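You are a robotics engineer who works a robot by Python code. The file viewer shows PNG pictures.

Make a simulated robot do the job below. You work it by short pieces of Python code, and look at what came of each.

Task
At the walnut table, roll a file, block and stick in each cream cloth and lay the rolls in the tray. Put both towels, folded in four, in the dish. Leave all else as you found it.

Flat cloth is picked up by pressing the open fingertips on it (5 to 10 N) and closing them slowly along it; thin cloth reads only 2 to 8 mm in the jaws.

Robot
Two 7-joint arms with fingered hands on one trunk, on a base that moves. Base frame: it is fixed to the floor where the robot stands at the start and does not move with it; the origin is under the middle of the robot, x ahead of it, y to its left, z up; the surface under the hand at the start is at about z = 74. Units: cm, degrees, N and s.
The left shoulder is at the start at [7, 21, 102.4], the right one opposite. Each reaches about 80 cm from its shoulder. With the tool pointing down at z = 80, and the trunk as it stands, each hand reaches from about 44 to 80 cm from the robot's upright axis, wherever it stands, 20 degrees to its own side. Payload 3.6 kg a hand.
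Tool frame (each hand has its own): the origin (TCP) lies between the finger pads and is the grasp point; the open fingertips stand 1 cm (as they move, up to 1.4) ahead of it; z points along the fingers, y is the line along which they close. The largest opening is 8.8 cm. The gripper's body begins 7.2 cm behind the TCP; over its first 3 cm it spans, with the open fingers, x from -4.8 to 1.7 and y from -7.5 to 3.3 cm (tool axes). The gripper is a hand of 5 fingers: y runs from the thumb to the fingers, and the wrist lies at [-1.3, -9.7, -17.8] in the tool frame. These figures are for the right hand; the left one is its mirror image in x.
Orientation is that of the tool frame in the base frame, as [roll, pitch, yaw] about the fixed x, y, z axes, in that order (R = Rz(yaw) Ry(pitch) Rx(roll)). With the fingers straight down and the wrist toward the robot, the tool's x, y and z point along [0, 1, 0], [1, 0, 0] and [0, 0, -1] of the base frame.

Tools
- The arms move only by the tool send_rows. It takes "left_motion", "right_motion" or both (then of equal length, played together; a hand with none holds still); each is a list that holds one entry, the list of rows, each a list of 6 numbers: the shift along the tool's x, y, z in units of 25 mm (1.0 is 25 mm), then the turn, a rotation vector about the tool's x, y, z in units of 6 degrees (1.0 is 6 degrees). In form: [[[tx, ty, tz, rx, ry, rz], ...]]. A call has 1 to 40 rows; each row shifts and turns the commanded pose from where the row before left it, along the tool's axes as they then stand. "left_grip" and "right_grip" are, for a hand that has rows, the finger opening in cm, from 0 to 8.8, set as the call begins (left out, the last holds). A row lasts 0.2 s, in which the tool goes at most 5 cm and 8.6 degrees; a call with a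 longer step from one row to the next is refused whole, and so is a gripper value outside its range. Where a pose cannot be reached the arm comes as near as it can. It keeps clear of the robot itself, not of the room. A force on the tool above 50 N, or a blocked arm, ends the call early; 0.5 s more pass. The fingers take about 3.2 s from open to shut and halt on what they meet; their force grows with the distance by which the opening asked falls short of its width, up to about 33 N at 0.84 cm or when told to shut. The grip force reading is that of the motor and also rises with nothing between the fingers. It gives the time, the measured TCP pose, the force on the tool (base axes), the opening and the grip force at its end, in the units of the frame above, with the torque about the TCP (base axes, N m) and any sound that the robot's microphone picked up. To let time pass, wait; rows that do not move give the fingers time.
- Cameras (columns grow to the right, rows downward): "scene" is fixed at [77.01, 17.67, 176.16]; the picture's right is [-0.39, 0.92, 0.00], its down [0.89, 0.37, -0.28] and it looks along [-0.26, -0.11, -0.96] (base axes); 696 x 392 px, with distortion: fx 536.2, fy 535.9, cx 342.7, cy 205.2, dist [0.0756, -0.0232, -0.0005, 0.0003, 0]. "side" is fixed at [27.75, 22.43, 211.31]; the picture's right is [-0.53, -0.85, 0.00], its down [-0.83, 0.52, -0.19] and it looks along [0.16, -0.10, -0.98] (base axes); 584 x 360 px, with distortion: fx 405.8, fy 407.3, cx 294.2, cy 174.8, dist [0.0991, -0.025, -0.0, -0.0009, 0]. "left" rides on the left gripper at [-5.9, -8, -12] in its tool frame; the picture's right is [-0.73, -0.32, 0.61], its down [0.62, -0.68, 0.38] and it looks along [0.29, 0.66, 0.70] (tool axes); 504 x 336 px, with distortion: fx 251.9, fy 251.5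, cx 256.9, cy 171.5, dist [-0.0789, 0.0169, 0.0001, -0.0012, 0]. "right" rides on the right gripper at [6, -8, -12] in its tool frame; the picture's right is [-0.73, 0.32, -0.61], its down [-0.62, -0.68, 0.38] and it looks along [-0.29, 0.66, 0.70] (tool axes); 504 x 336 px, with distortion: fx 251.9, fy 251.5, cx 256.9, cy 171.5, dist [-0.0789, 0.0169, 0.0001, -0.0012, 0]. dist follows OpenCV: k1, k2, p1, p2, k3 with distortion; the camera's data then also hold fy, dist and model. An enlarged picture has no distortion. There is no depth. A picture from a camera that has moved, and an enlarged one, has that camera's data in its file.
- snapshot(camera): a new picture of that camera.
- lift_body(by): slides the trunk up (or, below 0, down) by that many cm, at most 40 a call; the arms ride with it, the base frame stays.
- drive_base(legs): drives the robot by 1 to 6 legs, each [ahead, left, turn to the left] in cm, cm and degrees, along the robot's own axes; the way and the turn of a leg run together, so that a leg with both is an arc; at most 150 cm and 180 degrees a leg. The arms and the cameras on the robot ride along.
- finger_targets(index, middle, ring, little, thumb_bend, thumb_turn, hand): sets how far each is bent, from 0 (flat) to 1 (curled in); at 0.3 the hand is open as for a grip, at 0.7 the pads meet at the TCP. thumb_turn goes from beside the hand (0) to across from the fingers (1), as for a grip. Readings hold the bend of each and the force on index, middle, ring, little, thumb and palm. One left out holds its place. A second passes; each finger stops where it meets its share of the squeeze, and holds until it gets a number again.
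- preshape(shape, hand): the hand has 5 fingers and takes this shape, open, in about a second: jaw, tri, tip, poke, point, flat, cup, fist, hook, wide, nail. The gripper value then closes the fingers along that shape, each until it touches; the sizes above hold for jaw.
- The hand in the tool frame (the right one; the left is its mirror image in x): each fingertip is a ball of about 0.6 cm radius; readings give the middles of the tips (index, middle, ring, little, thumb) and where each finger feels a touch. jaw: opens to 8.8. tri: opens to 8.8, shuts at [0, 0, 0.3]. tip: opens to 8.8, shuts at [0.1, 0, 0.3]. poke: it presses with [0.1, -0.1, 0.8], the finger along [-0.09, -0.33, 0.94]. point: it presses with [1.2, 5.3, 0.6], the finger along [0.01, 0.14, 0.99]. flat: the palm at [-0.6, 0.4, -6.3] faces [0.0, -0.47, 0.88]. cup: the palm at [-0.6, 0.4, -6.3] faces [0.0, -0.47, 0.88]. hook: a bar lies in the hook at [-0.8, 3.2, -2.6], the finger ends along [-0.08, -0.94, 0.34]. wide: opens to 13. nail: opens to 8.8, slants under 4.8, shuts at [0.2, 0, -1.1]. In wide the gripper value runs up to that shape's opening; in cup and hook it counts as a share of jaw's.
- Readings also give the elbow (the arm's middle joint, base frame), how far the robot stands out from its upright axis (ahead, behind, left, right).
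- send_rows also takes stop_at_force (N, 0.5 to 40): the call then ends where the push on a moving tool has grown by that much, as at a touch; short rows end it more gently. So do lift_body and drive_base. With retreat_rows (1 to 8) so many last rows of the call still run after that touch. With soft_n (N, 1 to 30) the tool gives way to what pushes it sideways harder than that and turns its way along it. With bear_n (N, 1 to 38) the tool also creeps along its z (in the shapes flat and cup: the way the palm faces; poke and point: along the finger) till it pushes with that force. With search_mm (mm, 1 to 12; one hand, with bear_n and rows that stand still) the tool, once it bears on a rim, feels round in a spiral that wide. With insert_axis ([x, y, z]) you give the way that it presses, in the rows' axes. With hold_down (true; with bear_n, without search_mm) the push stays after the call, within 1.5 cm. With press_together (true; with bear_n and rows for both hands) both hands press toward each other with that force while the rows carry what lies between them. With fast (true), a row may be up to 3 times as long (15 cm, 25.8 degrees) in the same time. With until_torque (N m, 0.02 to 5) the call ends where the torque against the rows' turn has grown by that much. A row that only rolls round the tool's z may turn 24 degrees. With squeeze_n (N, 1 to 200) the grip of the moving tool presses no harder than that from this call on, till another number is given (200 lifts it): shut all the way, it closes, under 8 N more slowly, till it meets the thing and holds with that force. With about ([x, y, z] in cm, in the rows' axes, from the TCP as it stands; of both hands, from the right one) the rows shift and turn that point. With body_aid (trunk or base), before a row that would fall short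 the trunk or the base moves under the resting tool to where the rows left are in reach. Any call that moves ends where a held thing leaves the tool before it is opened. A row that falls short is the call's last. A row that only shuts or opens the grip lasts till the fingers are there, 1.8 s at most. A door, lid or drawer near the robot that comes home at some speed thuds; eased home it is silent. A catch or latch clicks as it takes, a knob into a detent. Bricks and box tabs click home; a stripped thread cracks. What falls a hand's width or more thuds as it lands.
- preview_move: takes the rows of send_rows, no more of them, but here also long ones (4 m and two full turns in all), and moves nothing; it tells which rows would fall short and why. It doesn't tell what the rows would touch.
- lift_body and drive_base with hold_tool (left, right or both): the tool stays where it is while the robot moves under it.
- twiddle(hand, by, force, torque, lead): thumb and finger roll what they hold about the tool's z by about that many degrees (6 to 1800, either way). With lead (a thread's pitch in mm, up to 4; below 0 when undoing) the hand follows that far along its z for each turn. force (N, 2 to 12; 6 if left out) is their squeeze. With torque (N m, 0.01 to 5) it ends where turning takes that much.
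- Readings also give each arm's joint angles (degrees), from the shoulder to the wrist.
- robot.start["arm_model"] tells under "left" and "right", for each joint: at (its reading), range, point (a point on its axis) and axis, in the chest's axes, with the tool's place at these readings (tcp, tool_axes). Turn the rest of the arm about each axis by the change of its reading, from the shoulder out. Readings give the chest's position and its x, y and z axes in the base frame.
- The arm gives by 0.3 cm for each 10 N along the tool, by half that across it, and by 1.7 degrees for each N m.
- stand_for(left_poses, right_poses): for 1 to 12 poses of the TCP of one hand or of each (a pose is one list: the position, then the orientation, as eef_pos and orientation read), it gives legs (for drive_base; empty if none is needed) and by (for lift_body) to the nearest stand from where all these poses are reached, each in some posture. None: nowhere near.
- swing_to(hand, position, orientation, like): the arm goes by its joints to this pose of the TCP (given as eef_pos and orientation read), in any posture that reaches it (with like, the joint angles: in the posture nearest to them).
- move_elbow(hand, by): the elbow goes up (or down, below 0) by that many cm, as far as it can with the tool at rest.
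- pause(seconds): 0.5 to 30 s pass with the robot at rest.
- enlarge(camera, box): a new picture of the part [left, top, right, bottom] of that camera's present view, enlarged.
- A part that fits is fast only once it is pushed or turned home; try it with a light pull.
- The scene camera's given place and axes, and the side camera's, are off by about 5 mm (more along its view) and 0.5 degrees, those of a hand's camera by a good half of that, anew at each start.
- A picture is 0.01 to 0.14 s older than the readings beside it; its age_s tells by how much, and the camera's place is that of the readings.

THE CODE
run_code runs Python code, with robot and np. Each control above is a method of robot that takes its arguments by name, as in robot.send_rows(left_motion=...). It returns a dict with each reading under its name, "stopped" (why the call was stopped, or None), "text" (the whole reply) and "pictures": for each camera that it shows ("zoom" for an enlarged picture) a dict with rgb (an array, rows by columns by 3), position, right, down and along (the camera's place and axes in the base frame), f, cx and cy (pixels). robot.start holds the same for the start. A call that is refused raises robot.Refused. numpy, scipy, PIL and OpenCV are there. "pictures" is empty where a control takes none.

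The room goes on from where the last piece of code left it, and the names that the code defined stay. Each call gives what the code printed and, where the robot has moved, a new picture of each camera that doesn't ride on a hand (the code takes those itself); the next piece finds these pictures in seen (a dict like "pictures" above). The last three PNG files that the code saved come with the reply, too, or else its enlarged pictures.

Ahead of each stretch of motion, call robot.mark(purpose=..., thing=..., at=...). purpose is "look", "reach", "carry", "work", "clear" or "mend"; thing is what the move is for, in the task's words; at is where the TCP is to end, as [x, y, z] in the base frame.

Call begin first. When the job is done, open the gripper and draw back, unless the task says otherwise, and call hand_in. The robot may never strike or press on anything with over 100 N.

Request:
begin()

```text
The code runs in /workdir/runs/start0.
time_s: 0.0
left_eef_pos: [44.24, 28.44, 91.92]
left_orientation: [180.0, 0.0, 90.0]
left_wrist_force: [0.0, 0.0, 0.0]
left_wrist_torque: [0.0, 0.0, 0.0]
left_opening: 8.77
left_finger_force: 0.1
left_shape: jaw
left_bend: [0.3, 0.3, 0.3, 0.3, 0.3, 0.97]
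left_finger forces: [0.0, 0.0, 0.0, 0.1, 0.1, 0.0]
left_fingertips: [[-0.53, 4.94, 0.19], [0.89, 5.01, 0.33], [2.28, 5.0, 0.04], [3.61, 4.84, -1.6], [0.06, -5.0, 0.12]]
left_joint angles: [138.0, 78.4, -125.5, 132.2, 74.3, -70.3, 55.9]
left_elbow: [13.9, 50.6, 107.6]
right_eef_pos: [50.71, -19.35, 92.48]
right_orientation: [-180.0, 0.0, 90.0]
right_wrist_force: [0.0, 0.0, 0.0]
right_wrist_torque: [0.0, 0.0, 0.0]
right_opening: 8.77
right_finger_force: 0.1
right_shape: jaw
right_bend: [0.3, 0.3, 0.3, 0.3, 0.3, 0.97]
right_finger forces: [0.1, 0.1, 0.0, 0.0, 0.0, 0.0]
right_fingertips: [[0.52, 4.9, 0.21], [-0.88, 4.95, 0.29], [-2.32, 4.98, -0.07], [-3.63, 4.76, -1.66], [0.02, -4.97, 0.11]]
right_joint angles: [122.1, 55.4, -112.3, 120.6, 73.2, -69.0, 68.9]
right_elbow: [24.2, -44.7, 111.9]
trunk travel left (down, up): [-56.0, 38.0]
robot x, y, heading: [0.14, -0.14, 0.1]
stands out: [57.0, 27.0, 58.0, 52.0]
chest position: [0.23, 0.04, 102.39]
chest axes: [[1.0, 0.0, -0.0022], [0.0, 1.0, -0.0003], [0.0022, 0.0003, 1.0]]
at 0 s; pictures: scene, side
```

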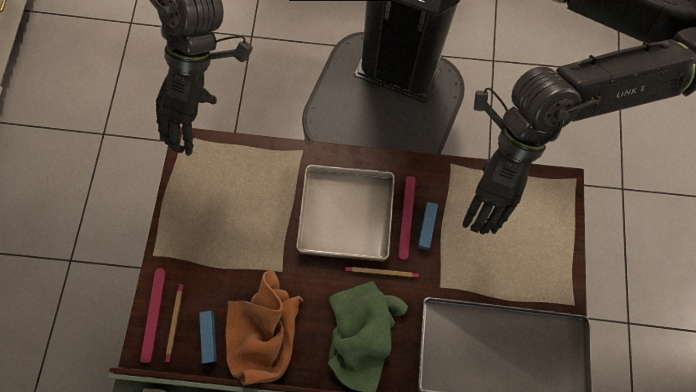

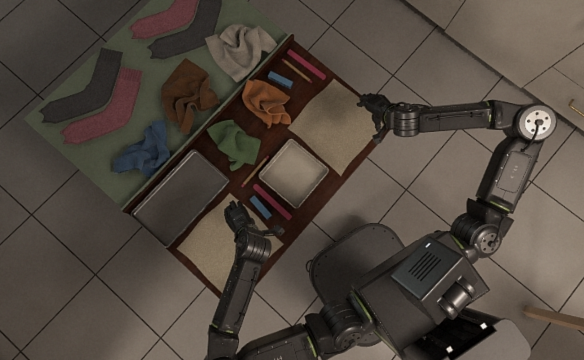

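```python
import numpy as np, cv2
from PIL import Image
print(robot.start.keys())
for k,v in robot.start['pictures'].items():
    print(k, {a:(b if a!='rgb' else b.shape) for a,b in v.items()})
print(robot.start['arm_model'])
r=robot.enlarge(camera='scene',box=[100,100,620,392])
z=r['pictures']['zoom']
print({a:(b if a!='rgb' else b.shape) for a,b in z.items()})
Image.fromarray(z['rgb']).save('a.png')
r=robot.enlarge(camera='side',box=[100,0,420,310])
z=r['pictures']['zoom']
print({a:(b if a!='rgb' else b.shape) for a,b in z.items()})
Image.fromarray(z['rgb']).save('b.png')
```

```text
dict_keys(['stopped', 'text', 'time_s', 'left_eef_pos', 'left_orientation', 'left_wrist_force', 'left_wrist_torque', 'left_opening', 'left_finger_force', 'left_shape', 'left_bend', 'left_finger forces', 'left_fingertips', 'left_joint angles', 'left_elbow', 'right_eef_pos', 'right_orientation', 'right_wrist_force', 'right_wrist_torque', 'right_opening', 'right_finger_force', 'right_shape', 'right_bend', 'right_finger forces', 'right_fingertips', 'right_joint angles', 'right_elbow', 'trunk travel left (down, up)', 'robot x, y, heading', 'stands out', 'chest position', 'chest axes', 'pictures', 'arm_model'])
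scene {'position': array([ 77.01,  17.67, 176.16]), 'right': array([-0.3873,  0.922 ,  0.    ]), 'down': array([ 0.8857,  0.3721, -0.2777]), 'along': array([-0.256 , -0.1076, -0.9607]), 'f': 536.2, 'cx': 342.7, 'cy': 205.2, 'fy': 535.9, 'dist': array([ 0.0756, -0.0232, -0.0005,  0.0003,  0.    ]), 'model': 'radial', 'age_s': 0.095, 'rgb': (392, 696, 3)}
right {'position': array([ 42.8 , -13.4 , 104.49]), 'right': array([ 0.3219, -0.7256,  0.6083]), 'down': array([-0.6815, -0.6235, -0.3832]), 'along': array([ 0.6572, -0.2912, -0.6951]), 'f': 251.9, 'cx': 256.9, 'cy': 171.5, 'fy': 251.5, 'dist': array([-0.0789,  0.0169,  0.0001, -0.0012,  0.    ]), 'model': 'radial', 'age_s': 0.098, 'rgb': (336, 504, 3)}
left {'position': array([ 36.24,  22.49, 103.99]), 'right': array([-0.3225, -0.7266, -0.6066]), 'down': array([-0.6797,  0.6239, -0.3858]), 'along': array([ 0.6588,  0.2878, -0.6951]), 'f': 251.9, 'cx': 256.9, 'cy': 171.5, 'fy': 251.5, 'dist': array([-0.0789,  0.0169,  0.0001, -0.0012,  0.    ]), 'model': 'radial', 'age_s': 0.088, 'rgb': (336, 504, 3)}
side {'position': array([ 27.75,  22.43, 211.31]), 'right': array([-0.5314, -0.8471,  0.    ]), 'down': array([-0.8313,  0.5215, -0.1925]), 'along': array([ 0.163 , -0.1023, -0.9813]), 'f': 405.8, 'cx': 294.2, 'cy': 174.8, 'fy': 407.3, 'dist': array([ 0.0991, -0.025 , -0.    , -0.0009,  0.    ]), 'model': 'radial', 'age_s': 0.095, 'rgb': (360, 584, 3)}
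{'left': {'at': [137.98, 78.37, -125.47, 132.21, 74.35, -70.3, 55.87], 'range': [[-66.0, 170.0], [-23.0, 147.0], [-147.0, 147.0], [2.0, 144.0], [-164.0, 164.0], [-81.0, 81.0], [-172.0, 172.0]], 'point': [[6.77, 14.2, 0.03], [6.77, 20.99, 0.04], [8.01, 30.01, 1.42], [13.71, 50.56, 5.25], [21.7, 45.09, 6.46], [34.06, 29.64, 7.49], [37.39, 29.64, 3.11]], 'axis': [[0.0, -1.0, -0.0003], [-0.7444, -0.0002, 0.6677], [-0.1346, -0.9794, -0.1504], [0.2268, 0.1173, -0.9669], [-0.624, 0.7797, -0.0518], [-0.6589, -0.5606, -0.5016], [-0.6059, 0.0003, 0.7956]], 'slides': [False, False, False, False, False, False, False], 'tcp': [43.84, 28.38, -10.25], 'tool_axes': [[0.0006, 1.0, 0.0001], [1.0, -0.0006, 0.0051], [0.0051, 0.0001, -1.0]]}, 'right': {'at': [122.08, 55.36, -112.34, 120.59, 73.24, -69.02, 68.93], 'range': [[-66.0, 170.0], [-23.0, 147.0], [-147.0, 147.0], [2.0, 144.0], [-164.0, 164.0], [-81.0, 81.0], [-172.0, 172.0]], 'point': [[6.77, -14.27, 0.02], [6.77, -21.06, 0.02], [11.2, -28.64, 2.81], [23.99, -44.78, 9.55], [30.96, -37.94, 9.67], [40.55, -20.68, 8.06], [43.87, -20.68, 3.68]], 'axis': [[0.0, -1.0, -0.0003], [0.533, 0.0003, -0.8461], [0.481, -0.8228, 0.3027], [-0.2283, 0.2158, 0.9494], [0.4839, 0.8713, -0.0817], [0.7431, -0.3598, 0.5642], [0.6048, 0.0004, -0.7964]], 'slides': [False, False, False, False, False, False, False], 'tcp': [50.3, -19.41, -9.69], 'tool_axes': [[0.0001, 1.0, 0.0006], [1.0, -0.0001, 0.0038], [0.0038, 0.0006, -1.0]]}}
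{'position': array([ 77.01,  17.67, 176.16]), 'right': array([-0.3873,  0.922 ,  0.    ]), 'down': array([ 0.8857,  0.3721, -0.2777]), 'along': array([-0.256 , -0.1076, -0.9607]), 'f': 719.6, 'cx': 325.9, 'cy': 140.7, 'age_s': 0.095, 'rgb': (390, 696, 3)}
{'position': array([ 27.75,  22.43, 211.31]), 'right': array([-0.5314, -0.8471,  0.    ]), 'down': array([-0.8313,  0.5215, -0.1925]), 'along': array([ 0.163 , -0.1023, -0.9813]), 'f': 479.1, 'cx': 330.5, 'cy': 202.0, 'age_s': 0.095, 'rgb': (359, 584, 3)}
at 0 s; pictures: a.png, b.png
```

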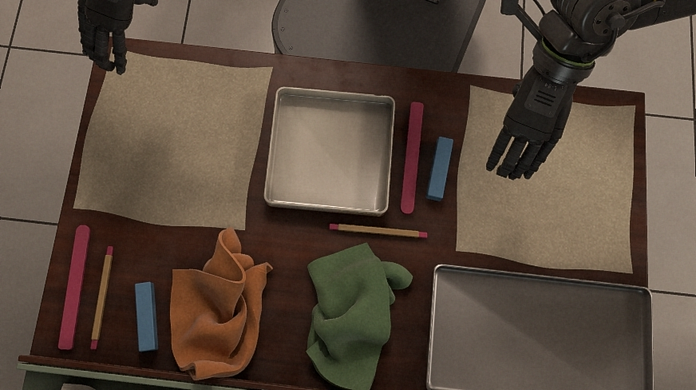

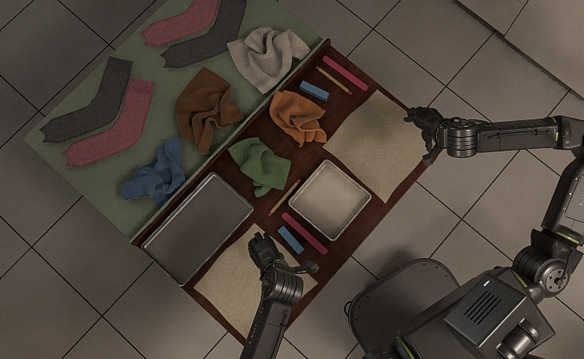

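```python
from scipy.spatial.transform import Rotation as Rot
def proj(c,P):
    P=np.asarray(P,float); d=P-c['position']
    x=d@c['right'];y=d@c['down'];z=d@c['along']
    x=x/z;y=y/z
    if 'dist' in c and c['dist'] is not None:
        k1,k2,p1,p2,k3=c['dist'];r2=x*x+y*y
        s=1+k1*r2+k2*r2*r2+k3*r2**3
        x,y=x*s+2*p1*x*y+p2*(r2+2*x*x), y*s+p1*(r2+2*y*y)+2*p2*x*y
    return np.stack([c['f']*x+c['cx'],c.get('fy',c['f'])*y+c['cy']],-1)
def ray(c,uv):
    K=np.array([[c['f'],0,c['cx']],[0,c.get('fy',c['f']),c['cy']],[0,0,1]])
    D=np.array(c['dist']) if 'dist' in c and c['dist'] is not None else np.zeros(5)
    p=cv2.undistortPoints(np.array(uv,float).reshape(1,1,2),K,D)[0,0]
    d=p[0]*c['right']+p[1]*c['down']+c['along']
    return d/np.linalg.norm(d)
def hit(c,uv,z):
    d=ray(c,uv);return c['position']+d*(z-c['position'][2])/d[2]
def tri(obs):
    A=np.zeros((3,3));b=np.zeros(3)
    for c,uv in obs:
        d=ray(c,uv);M=np.eye(3)-np.outer(d,d);A+=M;b+=M@c['position']
    p=np.linalg.solve(A,b)
    return p,[np.round(np.linalg.norm(proj(c,p)-uv),1) for c,uv in obs]
def zoom(cam,box):
    return robot.enlarge(camera=cam,box=[int(b) for b in box])['pictures']['zoom']
def snap(cam):
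    return robot.snapshot(camera=cam)['pictures'][cam]
def save(img,name,gain=1.0,scale=1):
    if isinstance(img,dict): img=img['rgb']
    a=np.clip(255*(img/255.)**(1/gain),0,255).astype(np.uint8)
    if scale!=1: a=cv2.resize(a,None,fx=scale,fy=scale,interpolation=cv2.INTER_CUBIC)
    Image.fromarray(a).save(name)
S=robot.start['pictures']
za=zoom('scene',[100,100,620,392]); zb=zoom('side',[100,0,420,310])
# table corners
for a,b in [((644,93),(263,359)),]:
    pass
for n,uv in dict(nl=(644,93),nr=(96,38),fr=(32,356)).items(): print(n,hit(za,uv,74))
for n,uv in dict(fl=(138,246),fr=(329,40)).items(): print(n,hit(zb,uv,74))
print(tri([(za,(272,67)),(zb,(387,203))]))
print(tri([(za,(246,229)),(zb,(323,147))]))
print(tri([(za,(74,208)),(zb,(378,90))]))
print(tri([(za,(633,273)),(zb,(193,287))]))
print(tri([(za,(456,250)),(zb,(254,223))]))
save(S['left'],'l.png',1.3,2);save(S['right'],'r.png',1.3,2)
```

```text
nl [24.32862633 47.51768884 74.        ]
nr [ 48.31969577 -32.82605797  74.        ]
fr [ 93.37242679 -18.82096213  74.        ]
fl [69.00822536 61.73454853 74.        ]
fr [ 94.55412676 -18.93114535  74.        ]
(array([41.69594363, -6.10154215, 72.53107492]), [np.float64(0.6), np.float64(0.3)])
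(array([66.20024059,  0.80887963, 73.08872993]), [np.float64(1.1), np.float64(0.5)])
(array([ 73.01025697, -23.576588  ,  72.48246499]), [np.float64(2.1), np.float64(1.0)])
(array([50.62386173, 54.08816437, 72.71566046]), [np.float64(1.5), np.float64(0.7)])
(array([57.30048736, 29.9211435 , 72.71984428]), [np.float64(2.3), np.float64(1.1)])
at 0 s; pictures: l.png, r.png
```

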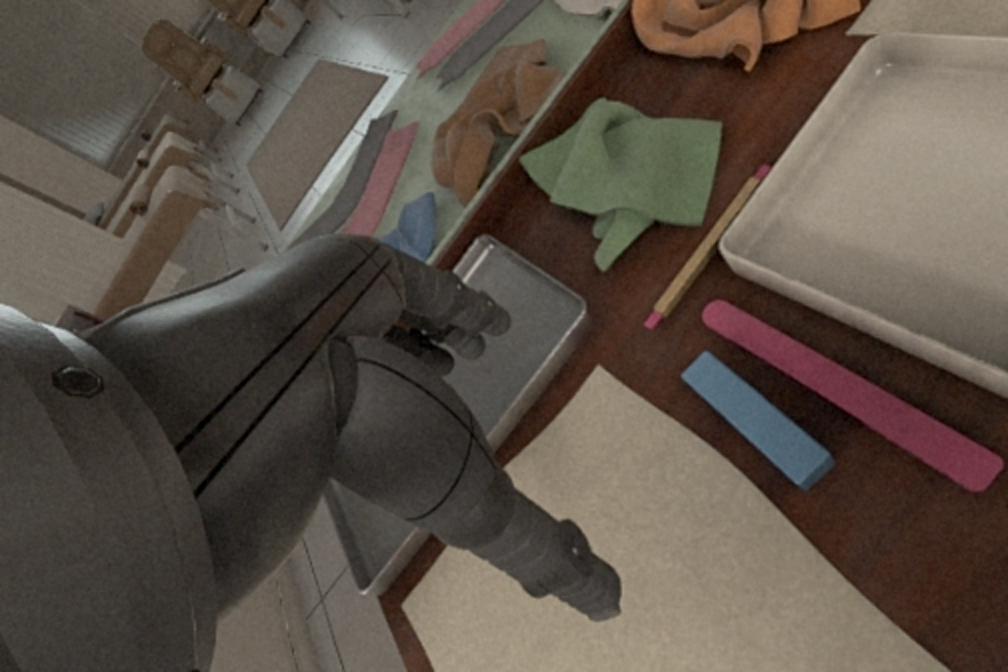

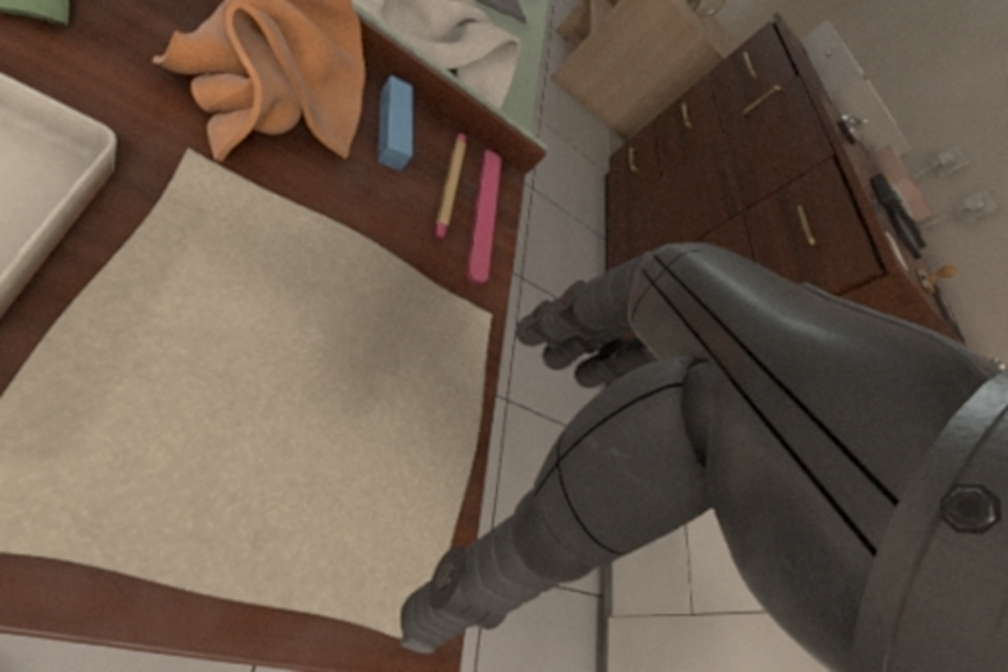

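```python
L=S['left'];R=S['right']
def h(u,v): return (u/2-0.25,v/2-0.25)
print(tri([(za,(246,229)),(zb,(323,147)),(R,h(189,149)),(L,h(846,35))]))
print(tri([(za,(74,208)),(zb,(378,90)),(R,h(491,315))]))
print(tri([(za,(456,250)),(zb,(254,223)),(L,h(599,365))]))
print(tri([(za,(633,273)),(zb,(193,287)),(L,h(402,604))]))
print(tri([(R,h(189,149)),(L,h(846,35))]))
TH=np.radians(16.5)
U=np.array([np.cos(TH),np.sin(TH),0]);V=np.array([-np.sin(TH),np.cos(TH),0])
def T2B(u,v,z): return u*U+v*V+np.array([0,0,z])
def B2T(p): p=np.asarray(p);return np.array([p@U,p@V,p[2]])
def ortho(c,z,ur=(30,92),vr=(-50,44),s=12,grid=True,gain=1.3):
    us=np.arange(ur[1],ur[0],-1/s);vs=np.arange(vr[1],vr[0],-1/s)
    uu,vv=np.meshgrid(us,vs,indexing='ij')
    P=uu[...,None]*U+vv[...,None]*V+np.array([0,0,z])
    q=proj(c,P).astype(np.float32)
    im=cv2.remap(c['rgb'],q[...,0],q[...,1],cv2.INTER_CUBIC)
    im[((P-c['position'])@c['along'])<=0]=0
    im=np.clip(255*(im/255.)**(1/gain),0,255).astype(np.uint8)
    if grid:
        ov=im.copy()
        for u in range(int(np.ceil(ur[0]/5))*5,int(ur[1])+1,5):
            y=int(round((ur[1]-u)*s));cv2.line(ov,(0,y),(im.shape[1],y),(0,255,255),1)
        for v in range(int(np.ceil(vr[0]/5))*5,int(vr[1])+1,5):
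            x=int(round((vr[1]-v)*s));cv2.line(ov,(x,0),(x,im.shape[0]),(0,255,255),1)
        im=cv2.addWeighted(ov,0.25,im,0.75,0)
        for u in range(int(np.ceil(ur[0]/5))*5,int(ur[1])+1,5):
            y=int(round((ur[1]-u)*s));cv2.putText(im,str(u),(2,y-2),0,0.4,(255,255,0),1)
        for v in range(int(np.ceil(vr[0]/5))*5,int(vr[1])+1,5):
            x=int(round((vr[1]-v)*s));cv2.putText(im,str(v),(x+2,12),0,0.4,(255,255,0),1)
    return im
save(ortho(S['scene'],73.5),'a.png');save(ortho(S['side'],73.5),'b.png')
```

```text
(array([66.09307879,  0.96948968, 74.02015676]), [np.float64(1.9), np.float64(0.7), np.float64(2.1), np.float64(1.8)])
(array([ 72.92942891, -23.27259987,  73.32272716]), [np.float64(2.2), np.float64(1.2), np.float64(0.5)])
(array([57.37158871, 29.75312938, 73.79368637]), [np.float64(2.1), np.float64(1.7), np.float64(1.6)])
(array([50.79133078, 53.80079969, 73.6093934 ]), [np.float64(1.6), np.float64(1.3), np.float64(1.8)])
(array([65.9261545 ,  0.99967489, 74.20419573]), [np.float64(1.8), np.float64(1.7)])
at 0 s; pictures: a.png, b.png
```

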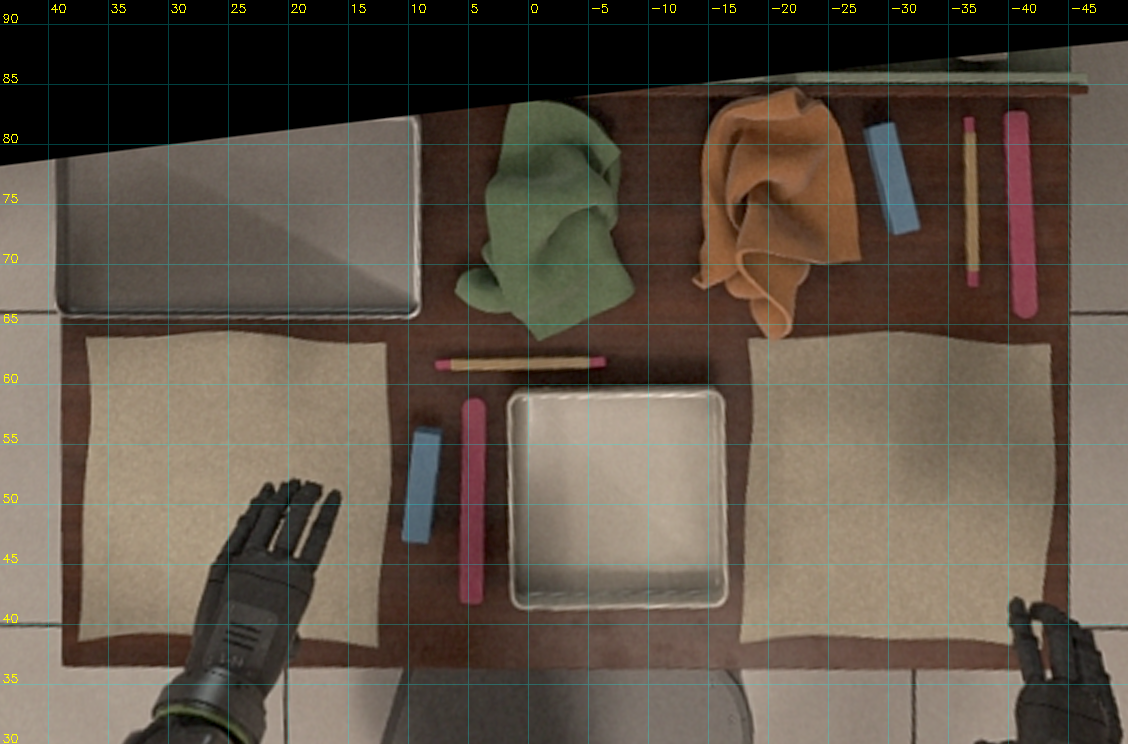

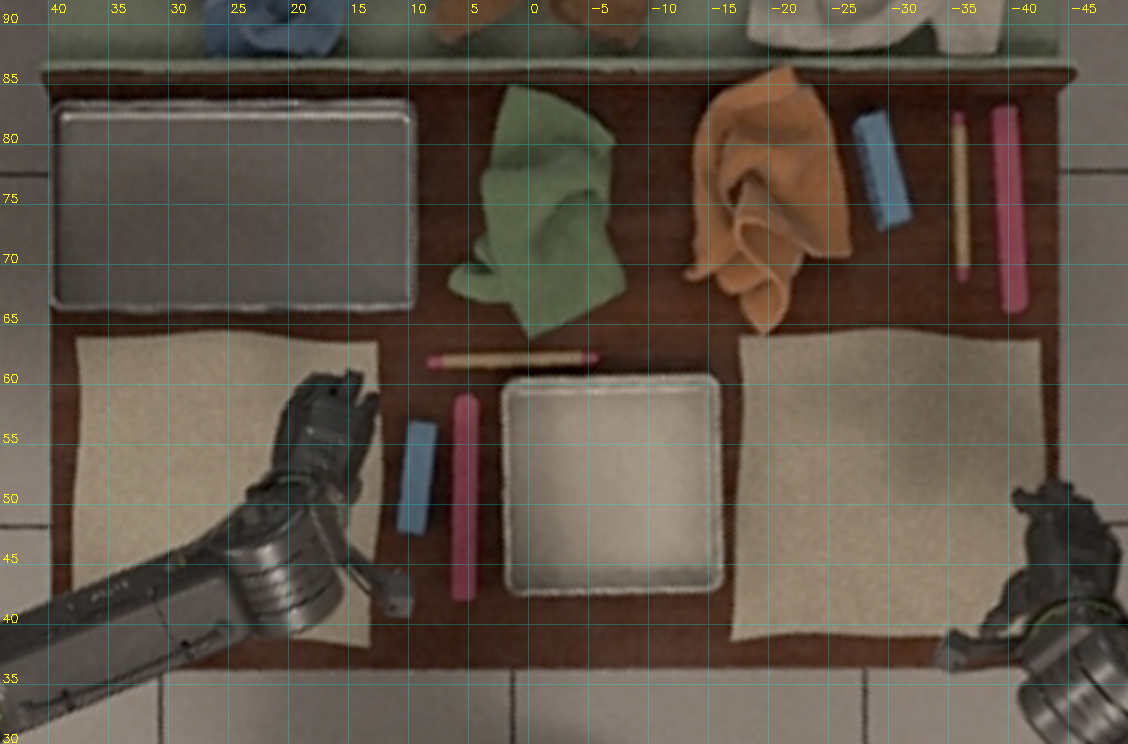

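```python
z1=zoom('scene',[205,255,440,392]); save(z1,'a.png',1.5,1.6)
z2=zoom('scene',[115,255,315,385]); save(z2,'b.png',1.5,1.6)
z3=zoom('scene',[285,155,505,290]); save(z3,'c.png',1.5,1.6)
```

```text
at 0 s; pictures: a.png, b.png, c.png
```

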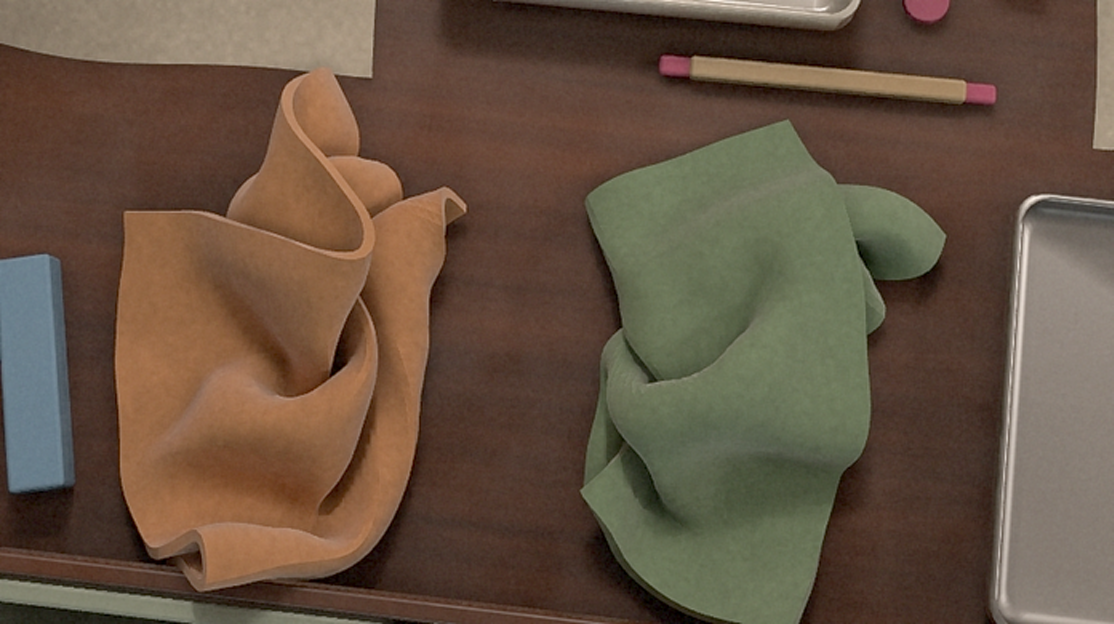

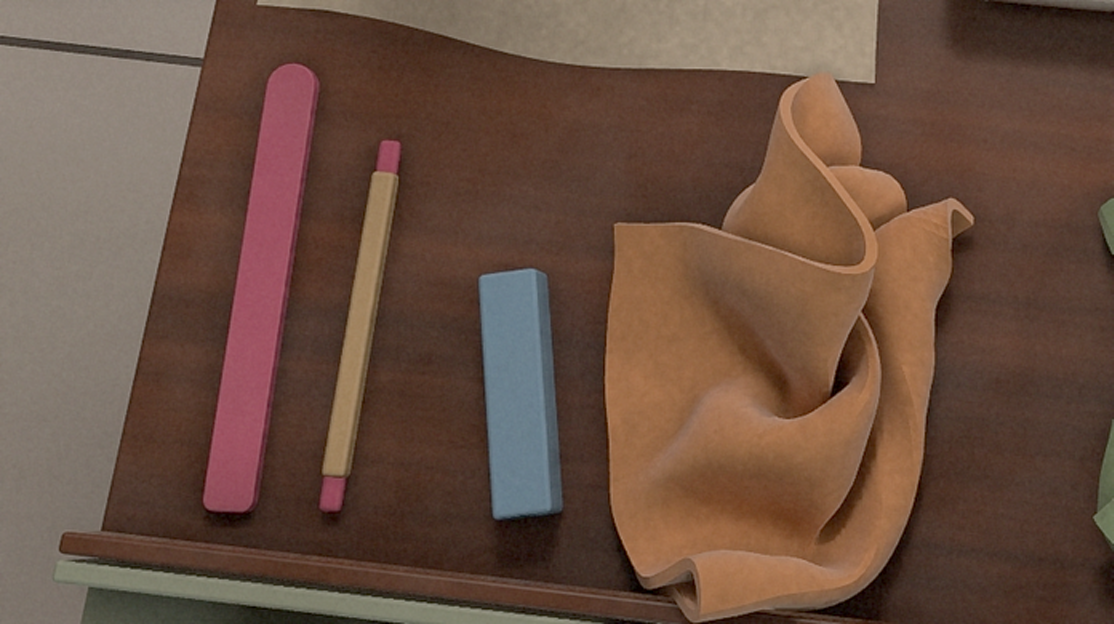

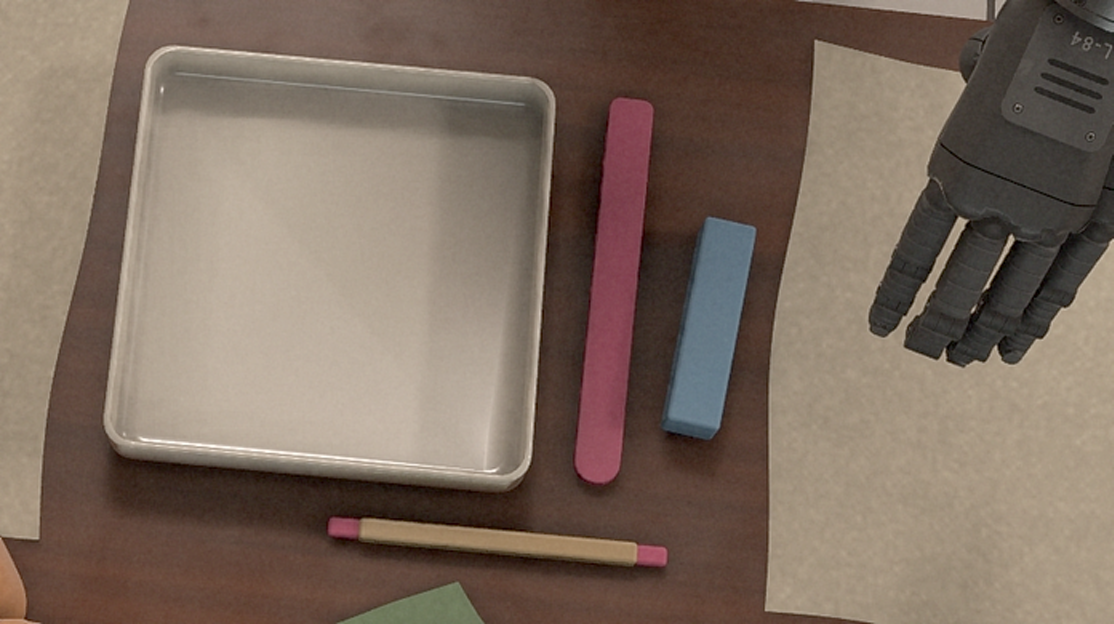

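```python
z4=zoom('left',[240,0,504,260]); save(z4,'a.png',1.3,2)
z5=zoom('right',[60,0,290,155]); save(z5,'b.png',1.3,2)
z6=zoom('side',[190,60,320,180]); save(z6,'c.png',1.5,2)
for z in (z4,z5,z6): print(z['rgb'].shape,z['f'])
```

```text
(332, 504, 3) 293.9
(332, 504, 3) 496.9
(359, 584, 3) 1228.4
at 0 s; pictures: a.png, b.png, c.png
```

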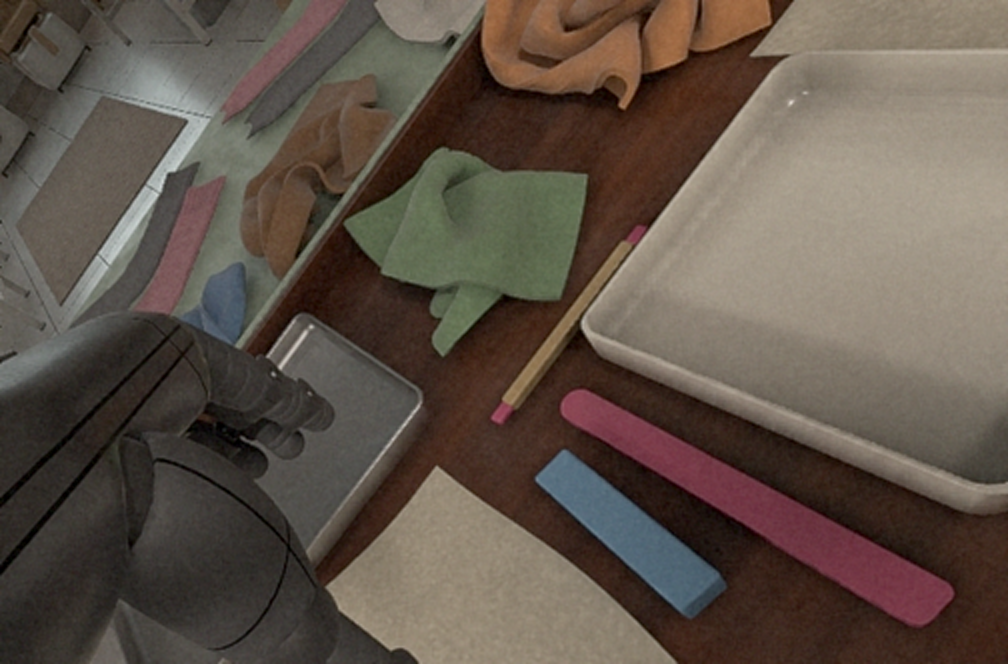

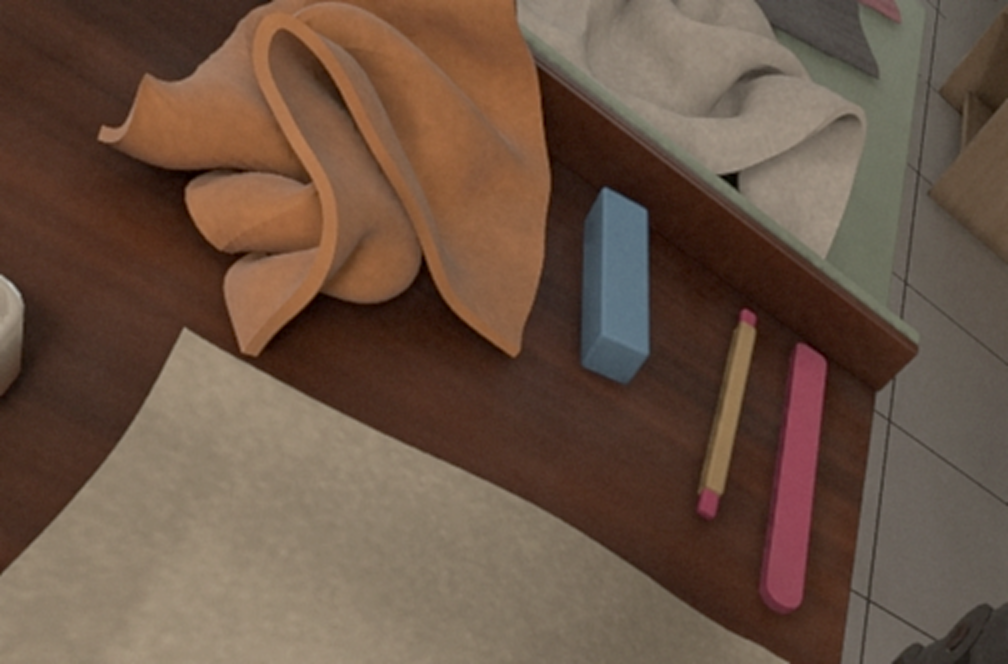

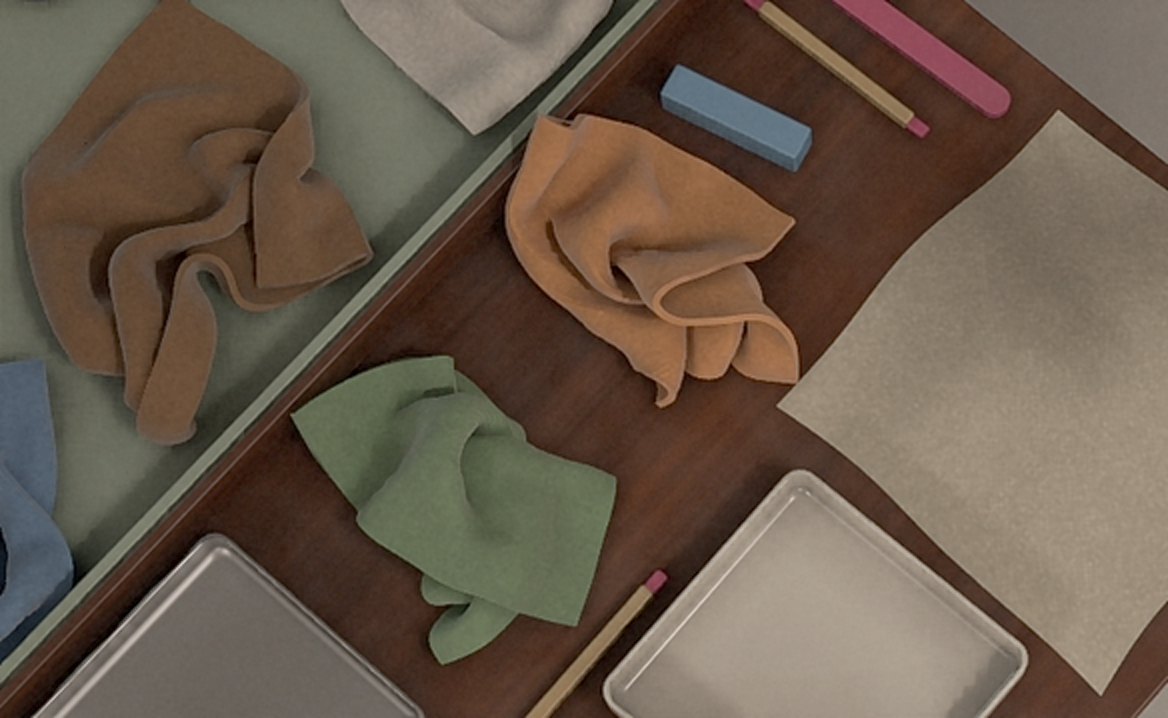

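```python
CAM={k:S[k] for k in S}
def zoom_at(cam,c,P,half=None,fac=6):
    H,W=c['rgb'].shape[:2]
    q=proj(c,P); hw=W/fac/2; hh=H/fac/2
    if not(3<q[0]<W-3 and 3<q[1]<H-3): return None
    x0=np.clip(q[0]-hw,0,W-2*hw);y0=np.clip(q[1]-hh,0,H-2*hh)
    return zoom(cam,[x0,y0,x0+2*hw,y0+2*hh])
corn={'Lnl':(38.7,37.6,-1,1),'Lnr':(38.1,12.8,-1,-1),'Lfl':(63.9,37.1,1,1),'Lfr':(63.4,12.2,1,-1),
      'Rnl':(38.6,-17.4,-1,1),'Rnr':(38.1,-42.2,-1,-1),'Rfl':(63.9,-18,1,1),'Rfr':(63.4,-43,1,-1)}
def find_corner(z,P,du,dv,rad=1.8):
    g=cv2.GaussianBlur(z['rgb'].astype(np.float32),(0,0),1.0)[...,1]
    q=proj(z,P); d=proj(z,P+(du*U+dv*V))-q; sc=np.linalg.norm(d)/1.414
    # direction functional in the image for table diagonal
    J=np.stack([proj(z,P+U)-q,proj(z,P+V)-q],1); Ji=np.linalg.inv(J)
    yy,xx=np.mgrid[:g.shape[0],:g.shape[1]]
    a=Ji[0,0]*(xx-q[0])+Ji[0,1]*(yy-q[1]); b=Ji[1,0]*(xx-q[0])+Ji[1,1]*(yy-q[1])
    reg=(a*a+b*b)<rad**2
    ins=((a+du*1.8)**2+(b+dv*1.8)**2)<0.5**2
    if ins.sum()==0: return None
    hi=np.median(g[ins]); lo=np.percentile(g[reg],25)
    m=(g>(hi+lo)/2)&((a*a+b*b)<3.2**2)
    n,lab=cv2.connectedComponents(m.astype(np.uint8))
    l=np.bincount(lab[ins]).argmax()
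    if l==0: return None
    m=(lab==l)&reg
    if m.sum()==0: return None
    sco=np.where(m,a*du+b*dv,-99); i=np.unravel_index(sco.argmax(),sco.shape)
    return np.array([i[1],i[0]],float)
def corner_obs(cams,names,zt=73.9):
    out=[];tiles=[]
    for cam,c in cams.items():
        for n in names:
            u,v,du,dv=corn[n];P=T2B(u,v,zt)
            if (P-c['position'])@c['along']<=0: continue
            z=zoom_at(cam,c,P,fac=6 if cam in('scene','side') else 4)
            if z is None: continue
            q=find_corner(z,P,du,dv)
            if q is None: continue
            im=cv2.copyMakeBorder(z['rgb'],60,60,60,60,0)
            t=im[int(q[1]):int(q[1])+120,int(q[0]):int(q[0])+120].copy()
            t=np.clip(t*1.5,0,255).astype(np.uint8)
            cv2.circle(t,(60,60),3,(0,255,0),1);cv2.putText(t,f'{len(out)} {cam} {n}',(2,12),0,0.4,(255,255,0),1)
            tiles.append(t);out.append((cam,n,{k:z[k] for k in z if k!='rgb'},q))
    while len(tiles)%8: tiles.append(np.zeros((120,120,3),np.uint8))
    save(np.vstack([np.hstack(tiles[i:i+8]) for i in range(0,len(tiles),8)]),'a.png')
    return out
ob0=corner_obs(CAM,list(corn))
for i,(cam,n,z,q) in enumerate(ob0): print(i,cam,n,B2T(hit(z,q,73.9)).round(2))
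```

```text
0 scene Lnl [38.9  37.38 73.9 ]
1 scene Lnr [38.4 12.6 73.9]
2 scene Lfl [63.98 36.76 73.9 ]
3 scene Lfr [63.54 11.91 73.9 ]
4 scene Rnl [ 38.72 -17.5   73.9 ]
5 scene Rnr [ 36.29 -42.11  73.9 ]
6 scene Rfl [ 65.49 -18.82  73.9 ]
7 scene Rfr [ 63.48 -43.27  73.9 ]
8 right Rnr [ 38.01 -44.04  73.9 ]
9 right Rfl [ 63.45 -17.74  73.9 ]
10 right Rfr [ 63.01 -42.81  73.9 ]
11 left Lfl [63.93 36.85 73.9 ]
12 left Lfr [63.54 12.08 73.9 ]
13 left Rfl [ 64.08 -18.3   73.9 ]
14 side Lnr [38.07 13.28 73.9 ]
15 side Lfl [63.53 37.57 73.9 ]
16 side Lfr [63.2  12.72 73.9 ]
17 side Rnl [ 38.45 -16.89  73.9 ]
18 side Rnr [ 39.08 -40.8   73.9 ]
19 side Rfl [ 65.69 -18.07  73.9 ]
20 side Rfr [ 63.38 -42.39  73.9 ]
at 0 s; pictures: a.png
```

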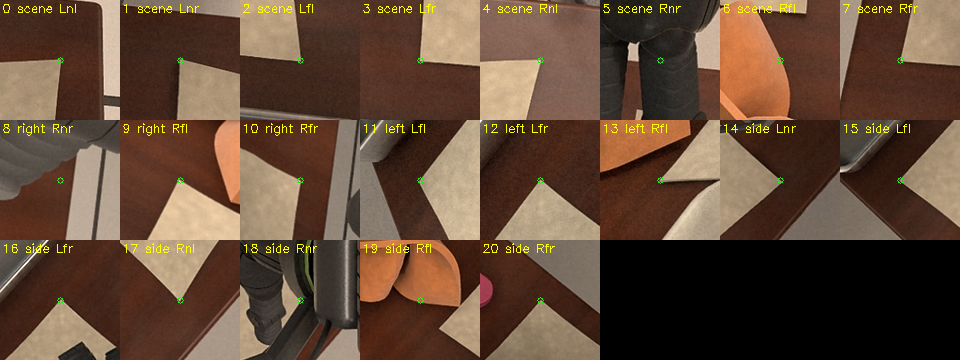

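```python
from scipy.optimize import least_squares
OBS=[ob0[i] for i in (0,1,2,3,4,7,9,10,11,12,13,14,15,16,17,20)]
COR={k:np.zeros(6) for k in ('scene','side','left','right')}
def fix(cam,c,x=None):
    x=COR[cam] if x is None else x
    M=np.stack([c['right'],c['down'],c['along']],1)
    M2=M@Rot.from_rotvec(np.radians(x[3:])).as_matrix()
    o=dict(c);o['position']=c['position']+M@x[:3];o['right'],o['down'],o['along']=M2.T
    return o
# extra free 3D points: (cam,name,camera data,pixel)
FREE=[]
def zz(z,x,y,s): return ({k:z[k] for k in z if k!='rgb'},np.array([(x+.5)/s-.5,(y+.5)/s-.5]))
FREE+=[('scene','oA',*zz(z1,124,211,1.6)),('right','oA',*zz(z5,516,357,2)),('side','oA',*zz(z6,795,219,2))]
FREE+=[('scene','gN',*zz(z1,789,120,1.6)),('left','gN',*zz(z4,561,300,2)),('side','gN',*zz(z6,577,626,2))]
OBS+=[('scene','Rfl',*zz(z2,876,82,1.6)),('side','Rfl',*zz(z6,776,405,2))]
def bundle(zt=None,verbose=True):
    global ZT,LM
    names=sorted({o[1] for o in OBS});fn=sorted({o[1] for o in FREE});cams=list(COR)
    x0=[COR[k] for k in cams]+[[73.9]]
    for n in names:
        o=[o for o in OBS if o[1]==n][0];x0.append(hit(o[2],o[3],73.9)[:2])
    for n in fn: x0.append(tri([(o[2],o[3]) for o in FREE if o[1]==n])[0])
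    x0=np.concatenate(x0)
    def res(x):
        r=[]
        for i,k in enumerate(cams):
            s=np.array([.35,.35,.7,.35,.35,.35])*(1 if k in('scene','side') else .55)
            r+=list(x[6*i:6*i+6]/s)
        r.append((x[24]-74)/0.6 if zt is None else (x[24]-zt)/0.05)
        for lst in (OBS,FREE):
          for cam,n,c,q in lst:
            if lst is OBS:
                j=25+2*names.index(n);P=np.array([x[j],x[j+1],x[24]])
            else:
                j=25+2*len(names)+3*fn.index(n);P=x[j:j+3]
            i=cams.index(cam);c2=fix(cam,c,x[6*i:6*i+6])
            dist=np.linalg.norm(P-c['position'])
            r+=list((proj(c2,P)-q)*dist/c['f']/(0.07 if lst is OBS else 0.12))
        return np.array(r)
    s=least_squares(res,x0,loss='soft_l1',f_scale=2)
    for i,k in enumerate(cams): COR[k]=s.x[6*i:6*i+6]
    ZT=s.x[24];LM={n:B2T([*s.x[25+2*j:27+2*j],ZT]) for j,n in enumerate(names)}
    if verbose:
        print('ZT',ZT,'rms',np.sqrt((s.fun[25:]**2).mean()),'max',abs(s.fun[25:]).max())
        for k in cams: print(k,COR[k].round(2))
        print({n:LM[n][:2].round(2).tolist() for n in LM})
bundle()
def T3(*obs):
    p,e=tri([(fix(cam,z),np.array([(x+.5)/s-.5,(y+.5)/s-.5])) for cam,z,x,y,s in obs]);return B2T(p).round(2),[float(a) for a in e]
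def HT(cam,z,x,y,s,h): return B2T(hit(fix(cam,z),[(x+.5)/s-.5,(y+.5)/s-.5],h)).round(2)
print('L block top corners',T3(('scene',z3,665,420,1.6),('left',z4,565,449,2)),T3(('scene',z3,719,427,1.6),('left',z4,536,478,2)),T3(('scene',z3,756,227,1.6),('left',z4,686,611,2)),T3(('scene',z3,707,218,1.6),('left',z4,716,573,2)))
print('R block',T3(('scene',z2,480,277,1.6),('right',z5,647,345,2)),T3(('scene',z2,535,269,1.6),('right',z5,603,333,2)),T3(('scene',z2,549,512,1.6),('right',z5,606,189,2)),T3(('scene',z2,493,517,1.6),('right',z5,647,207,2)))
print('L stick',T3(('scene',z3,666,556,1.6),('left',z4,497,418,2)),T3(('scene',z3,330,526,1.6),('left',z4,641,227,2)))
print('L file',T3(('scene',z3,597,481,1.6),('left',z4,562,399,2)),T3(('scene',z3,632,99,1.6),('left',z4,941,609,2)))
print('R file',T3(('scene',z2,293,65,1.6),('right',z5,780,606,2)),T3(('scene',z2,228,511,1.6),('right',z5,812,349,2)))
print('R stick',T3(('scene',z2,389,142,1.6),('right',z5,707,511,2)),T3(('scene',z2,331,511,1.6),('right',z5,749,311,2)))
print('dish corner',T3(('scene',z3,521,472,1.6),('left',z4,585,324,2),('side',z6,607,689,2)),T3(('scene',z3,110,438,1.6),('left',z4,785,58,2),('side',z6,800,473,2)))
print('tray corner',T3(('scene',z1,1023,201,1.6),('left',z4,422,394,2)),T3(('scene',z1,998,618,1.6),('left',z4,303,315,2),('side',z6,215,536,2)))
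print('rail',T3(('scene',z2,62,535,1.6),('right',z5,915,350,2)))
```

```text
ZT 74.00925637991173 rms 0.4043507748778326 max 1.1597723877231965
scene [ 0.05 -0.02  0.05  0.14  0.14 -0.05]
side [-0.01 -0.01  0.15  0.11  0.13  0.22]
left [ 0.06  0.12 -0.2  -0.17 -0.03  0.15]
right [ 0.1  -0.11  0.21  0.06  0.07  0.06]
{'Lfl': [63.65, 37.02], 'Lfr': [63.21, 12.22], 'Lnl': [38.56, 37.69], 'Lnr': [38.1, 12.89], 'Rfl': [63.63, -17.93], 'Rfr': [63.19, -42.89], 'Rnl': [38.4, -17.22]}
L block top corners (array([56.16,  7.35, 75.75]), [0.7, 0.5]) (array([56.26,  9.49, 76.05]), [0.2, 0.1]) (array([47.42, 10.5 , 75.76]), [0.7, 0.5]) (array([47.38,  8.46, 76.06]), [0.8, 0.8])
R block (array([ 72.96, -31.38,  76.35]), [1.2, 1.0]) (array([ 72.42, -29.53,  76.02]), [0.3, 0.2]) (array([ 81.14, -27.44,  75.91]), [0.1, 0.0]) (array([ 81.54, -29.36,  76.17]), [0.9, 0.6])
L stick (array([61.54,  7.83, 74.5 ]), [1.1, 0.6]) (array([61.87, -5.94, 74.48]), [0.7, 0.6])
L file (array([58.8,  4.9, 74.6]), [1.2, 0.8]) (array([41.83,  5.07, 74.39]), [0.5, 0.7])
R file (array([ 65.51, -40.82,  74.33]), [0.7, 0.6]) (array([ 82.47, -39.76,  74.56]), [0.2, 0.2])
R stick (array([ 68.11, -36.41,  74.51]), [0.6, 0.5]) (array([ 82.04, -35.92,  74.49]), [0.2, 0.2])
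dish corner (array([59.19,  1.41, 76.89]), [1.6, 0.4, 1.1]) (array([ 59.58, -15.21,  76.74]), [1.0, 2.2, 1.7])
tray corner (array([66.  ,  9.16, 76.06]), [0.4, 0.3]) (array([82.05,  9.28, 75.87]), [0.8, 0.2, 0.6])
rail (array([ 83.88, -44.53,  77.34]), [2.3, 1.3])
at 0 s; pictures: none, as the robot has not moved
```

```python
AM=robot.start['arm_model']
def fk(hand,q,full=False):
    m=AM[hand];Rm=np.eye(3);t=np.zeros(3);pts=[]
    for i in range(7):
        p=np.array(m['point'][i]);a=np.array(m['axis'][i]);a=a/np.linalg.norm(a)
        pts.append(Rm@p+t)
        Ri=Rot.from_rotvec(a*np.radians(q[i]-m['at'][i])).as_matrix()
        t=t+Rm@(p-Ri@p);Rm=Rm@Ri
    P=Rm@np.array(m['tcp'])+t;Rt=Rm@np.array(m['tool_axes']).T
    return (P,Rt,pts) if full else (P,Rt)
def Rz(a): return Rot.from_euler('z',a,degrees=True).as_matrix()
RT=Rz(16.5)
R0=np.array([[0,1,0],[1,0,0],[0,0,-1.]]).T
def ORI(yaw=0,pitch=0,roll=0):
    # table frame; yaw: direction of tool y from +u (ccw); pitch>0: wrist goes forward/up (top moves along tool y); roll>0: top leans to tool +x
    return RT@Rz(yaw)@R0@Rot.from_euler('x',pitch,degrees=True).as_matrix()@Rot.from_euler('y',-roll,degrees=True).as_matrix()
print(RT.T@ORI(0,20,0)@[0,0,-1], RT.T@ORI(0,0,20)@[0,0,-1])
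def ik(hand,P,Rm,base,q0=None):
    # base: u,v,heading rel. table,chest z
    Rb=RT@Rz(base[2]);pb=T2B(base[0],base[1],base[3])
    Pc=Rb.T@(P-pb);Rc=Rb.T@Rm
    rg=np.array(AM[hand]['range']);q0=np.array(AM[hand]['at']) if q0 is None else np.array(q0)
    mid=rg.mean(1);hw=(rg[:,1]-rg[:,0])/2
    def f(q):
        p,r=fk(hand,q)
        return np.r_[p-Pc,np.degrees(Rot.from_matrix(r.T@Rc).as_rotvec())*.3,0.002*(q-q0),0.3*np.maximum(0,abs(q-mid)-(hw-10))/10]
    s=least_squares(f,np.clip(q0,rg[:,0]+2.1,rg[:,1]-2.1),bounds=(rg[:,0]+2,rg[:,1]-2))
    p,r,pts=fk(hand,s.x,True)
    return s.x,np.linalg.norm(s.fun[:3]),np.linalg.norm(s.fun[3:6])/.3,B2T(Rb@pts[3]+pb)
def chk(hand,u,v,z,ori,base,q0=None):
    q,ep,er,el=ik(hand,T2B(u,v,z),ORI(*ori),base,q0)
    print(hand,(u,v,z),ori,'err %.1f %.1f'%(ep,er),q.round(0),'elbow',el.round(0));return q
for base in [(0,0,-16.5,102.4),(0,10,0,102.4),(0,15,0,110),(-5,15,0,110)]:
    print(base)
    chk('left',61.6,4,75,(0,),base);chk('left',52,9,75,(-90,),base);chk('left',50,5,75,(-90,),base);chk('left',47,25,76,(0,),base)
    chk('left',40,35,75,(0,),base);chk('right',40,15,75,(0,),base);chk('right',62,15,75,(0,),base);chk('left',76,25,77,(0,),base)
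```

```text
[3.42020143e-01 1.28101918e-18 9.39692621e-01] [-1.58998844e-18  3.42020143e-01  9.39692621e-01]
(0, 0, -16.5, 102.4)
left (61.6, 4, 75) (0,) err 0.0 0.0 [ 101.   42. -122.  101.   52.  -59.   93.] elbow [ 41.  29. 105.]
left (52, 9, 75) (-90,) err 0.0 0.0 [  91.   65. -109.  103.  116.  -45.  -52.] elbow [ 35.  39. 102.]
left (50, 5, 75) (-90,) err 0.0 0.0 [  92.   62. -110.  107.  110.  -41.  -41.] elbow [ 36.  38. 102.]
left (47, 25, 76) (0,) err 0.0 0.0 [ 120.  102. -137.  137.   40.  -63.   65.] elbow [18. 48. 98.]
left (40, 35, 75) (0,) err 0.0 0.0 [ 111.  133. -122.  137.   50.  -56.   31.] elbow [ 3. 46. 94.]
right (40, 15, 75) (0,) err 0.7 4.1 [  85.  -21. -105.   90.   48.  -79.  103.] elbow [ 31. -17. 100.]
right (62, 15, 75) (0,) err 4.4 13.4 [ 73. -21. -90.  52.  38. -54.  69.] elbow [ 30. -16.  95.]
left (76, 25, 77) (0,) err 0.0 0.0 [  97.   51. -121.   59.   87.  -37.   33.] elbow [ 39.  33. 103.]
(0, 10, 0, 102.4)
left (61.6, 4, 75) (0,) err 0.0 0.0 [  94.   -0. -117.   68.   65.  -56.   84.] elbow [ 37.  28. 103.]
left (52, 9, 75) (-90,) err 0.0 0.0 [ 81.  25. -95.  82. 108. -51. -43.] elbow [35. 41. 98.]
left (50, 5, 75) (-90,) err 0.0 0.0 [ 82.  21. -97.  84. 105. -48. -35.] elbow [36. 39. 98.]
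left (47, 25, 76) (0,) err 0.0 0.0 [ 102.   47. -122.  127.   42.  -65.   96.] elbow [ 29.  52. 106.]
left (40, 35, 75) (0,) err 0.0 0.0 [ 109.   74. -135.  140.   33.  -60.   85.] elbow [ 17.  60. 104.]
right (40, 15, 75) (0,) err 0.0 0.0 [ 109.   -0. -124.  119.   56.  -71.  130.] elbow [ 36.  -8. 111.]
right (62, 15, 75) (0,) err 0.0 0.0 [  92.    2. -113.   68.   62.  -58.   82.] elbow [ 38. -10. 103.]
left (76, 25, 77) (0,) err 0.1 0.2 [  84.    2. -106.   14.   94.  -45.   16.] elbow [37. 29. 99.]
(0, 15, 0, 110)
left (61.6, 4, 75) (0,) err 0.0 0.0 [  82.  -13. -119.   46.   63.  -52.   81.] elbow [ 36.  27. 104.]
left (52, 9, 75) (-90,) err 0.0 0.0 [ 73.  14. -96.  69. 104. -46. -46.] elbow [ 36.  41. 101.]
left (50, 5, 75) (-90,) err 0.0 0.0 [ 74.  10. -98.  70. 101. -43. -39.] elbow [ 36.  38. 101.]
left (47, 25, 76) (0,) err 0.0 0.0 [  88.   36. -120.  118.   32.  -67.  104.] elbow [ 33.  52. 108.]
left (40, 35, 75) (0,) err 0.0 0.0 [  88.   58. -128.  133.   17.  -64.  102.] elbow [ 25.  61. 107.]
right (40, 15, 75) (0,) err 0.0 0.0 [  98.    5. -133.  119.   40.  -72.  134.] elbow [ 37.  -7. 112.]
right (62, 15, 75) (0,) err 0.0 0.0 [  84.    8. -116.   69.   52.  -52.   85.] elbow [ 37.  -8. 106.]
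left (76, 25, 77) (0,) err 1.3 3.4 [  77.   -4. -111.   11.   91.  -35.   25.] elbow [ 36.  31. 102.]
(-5, 15, 0, 110)
left (61.6, 4, 75) (0,) err 0.8 2.2 [ 71. -21. -92.  18.  48. -47.  57.] elbow [ 28.  22. 101.]
left (52, 9, 75) (-90,) err 0.0 0.0 [ 71.   6. -89.  48. 109. -54. -60.] elbow [ 31.  36. 100.]
left (50, 5, 75) (-90,) err 0.0 0.0 [ 71.   3. -91.  51. 107. -51. -54.] elbow [ 31.  34. 100.]
left (47, 25, 76) (0,) err 0.0 0.0 [  88.   33. -119.  107.   37.  -60.   98.] elbow [ 29.  50. 108.]
left (40, 35, 75) (0,) err 0.0 0.0 [  89.   55. -125.  124.   24.  -59.   98.] elbow [ 21.  60. 108.]
right (40, 15, 75) (0,) err 0.0 0.0 [  90.   13. -124.  111.   38.  -71.  118.] elbow [ 32. -11. 109.]
right (62, 15, 75) (0,) err 0.0 0.0 [  82.    1. -116.   48.   63.  -45.   70.] elbow [ 32.  -4. 104.]
left (76, 25, 77) (0,) err 4.5 10.3 [  76.   -3. -113.   11.   89.  -27.   29.] elbow [ 31.  32. 102.]
at 0 s; pictures: none, as the robot has not moved
```

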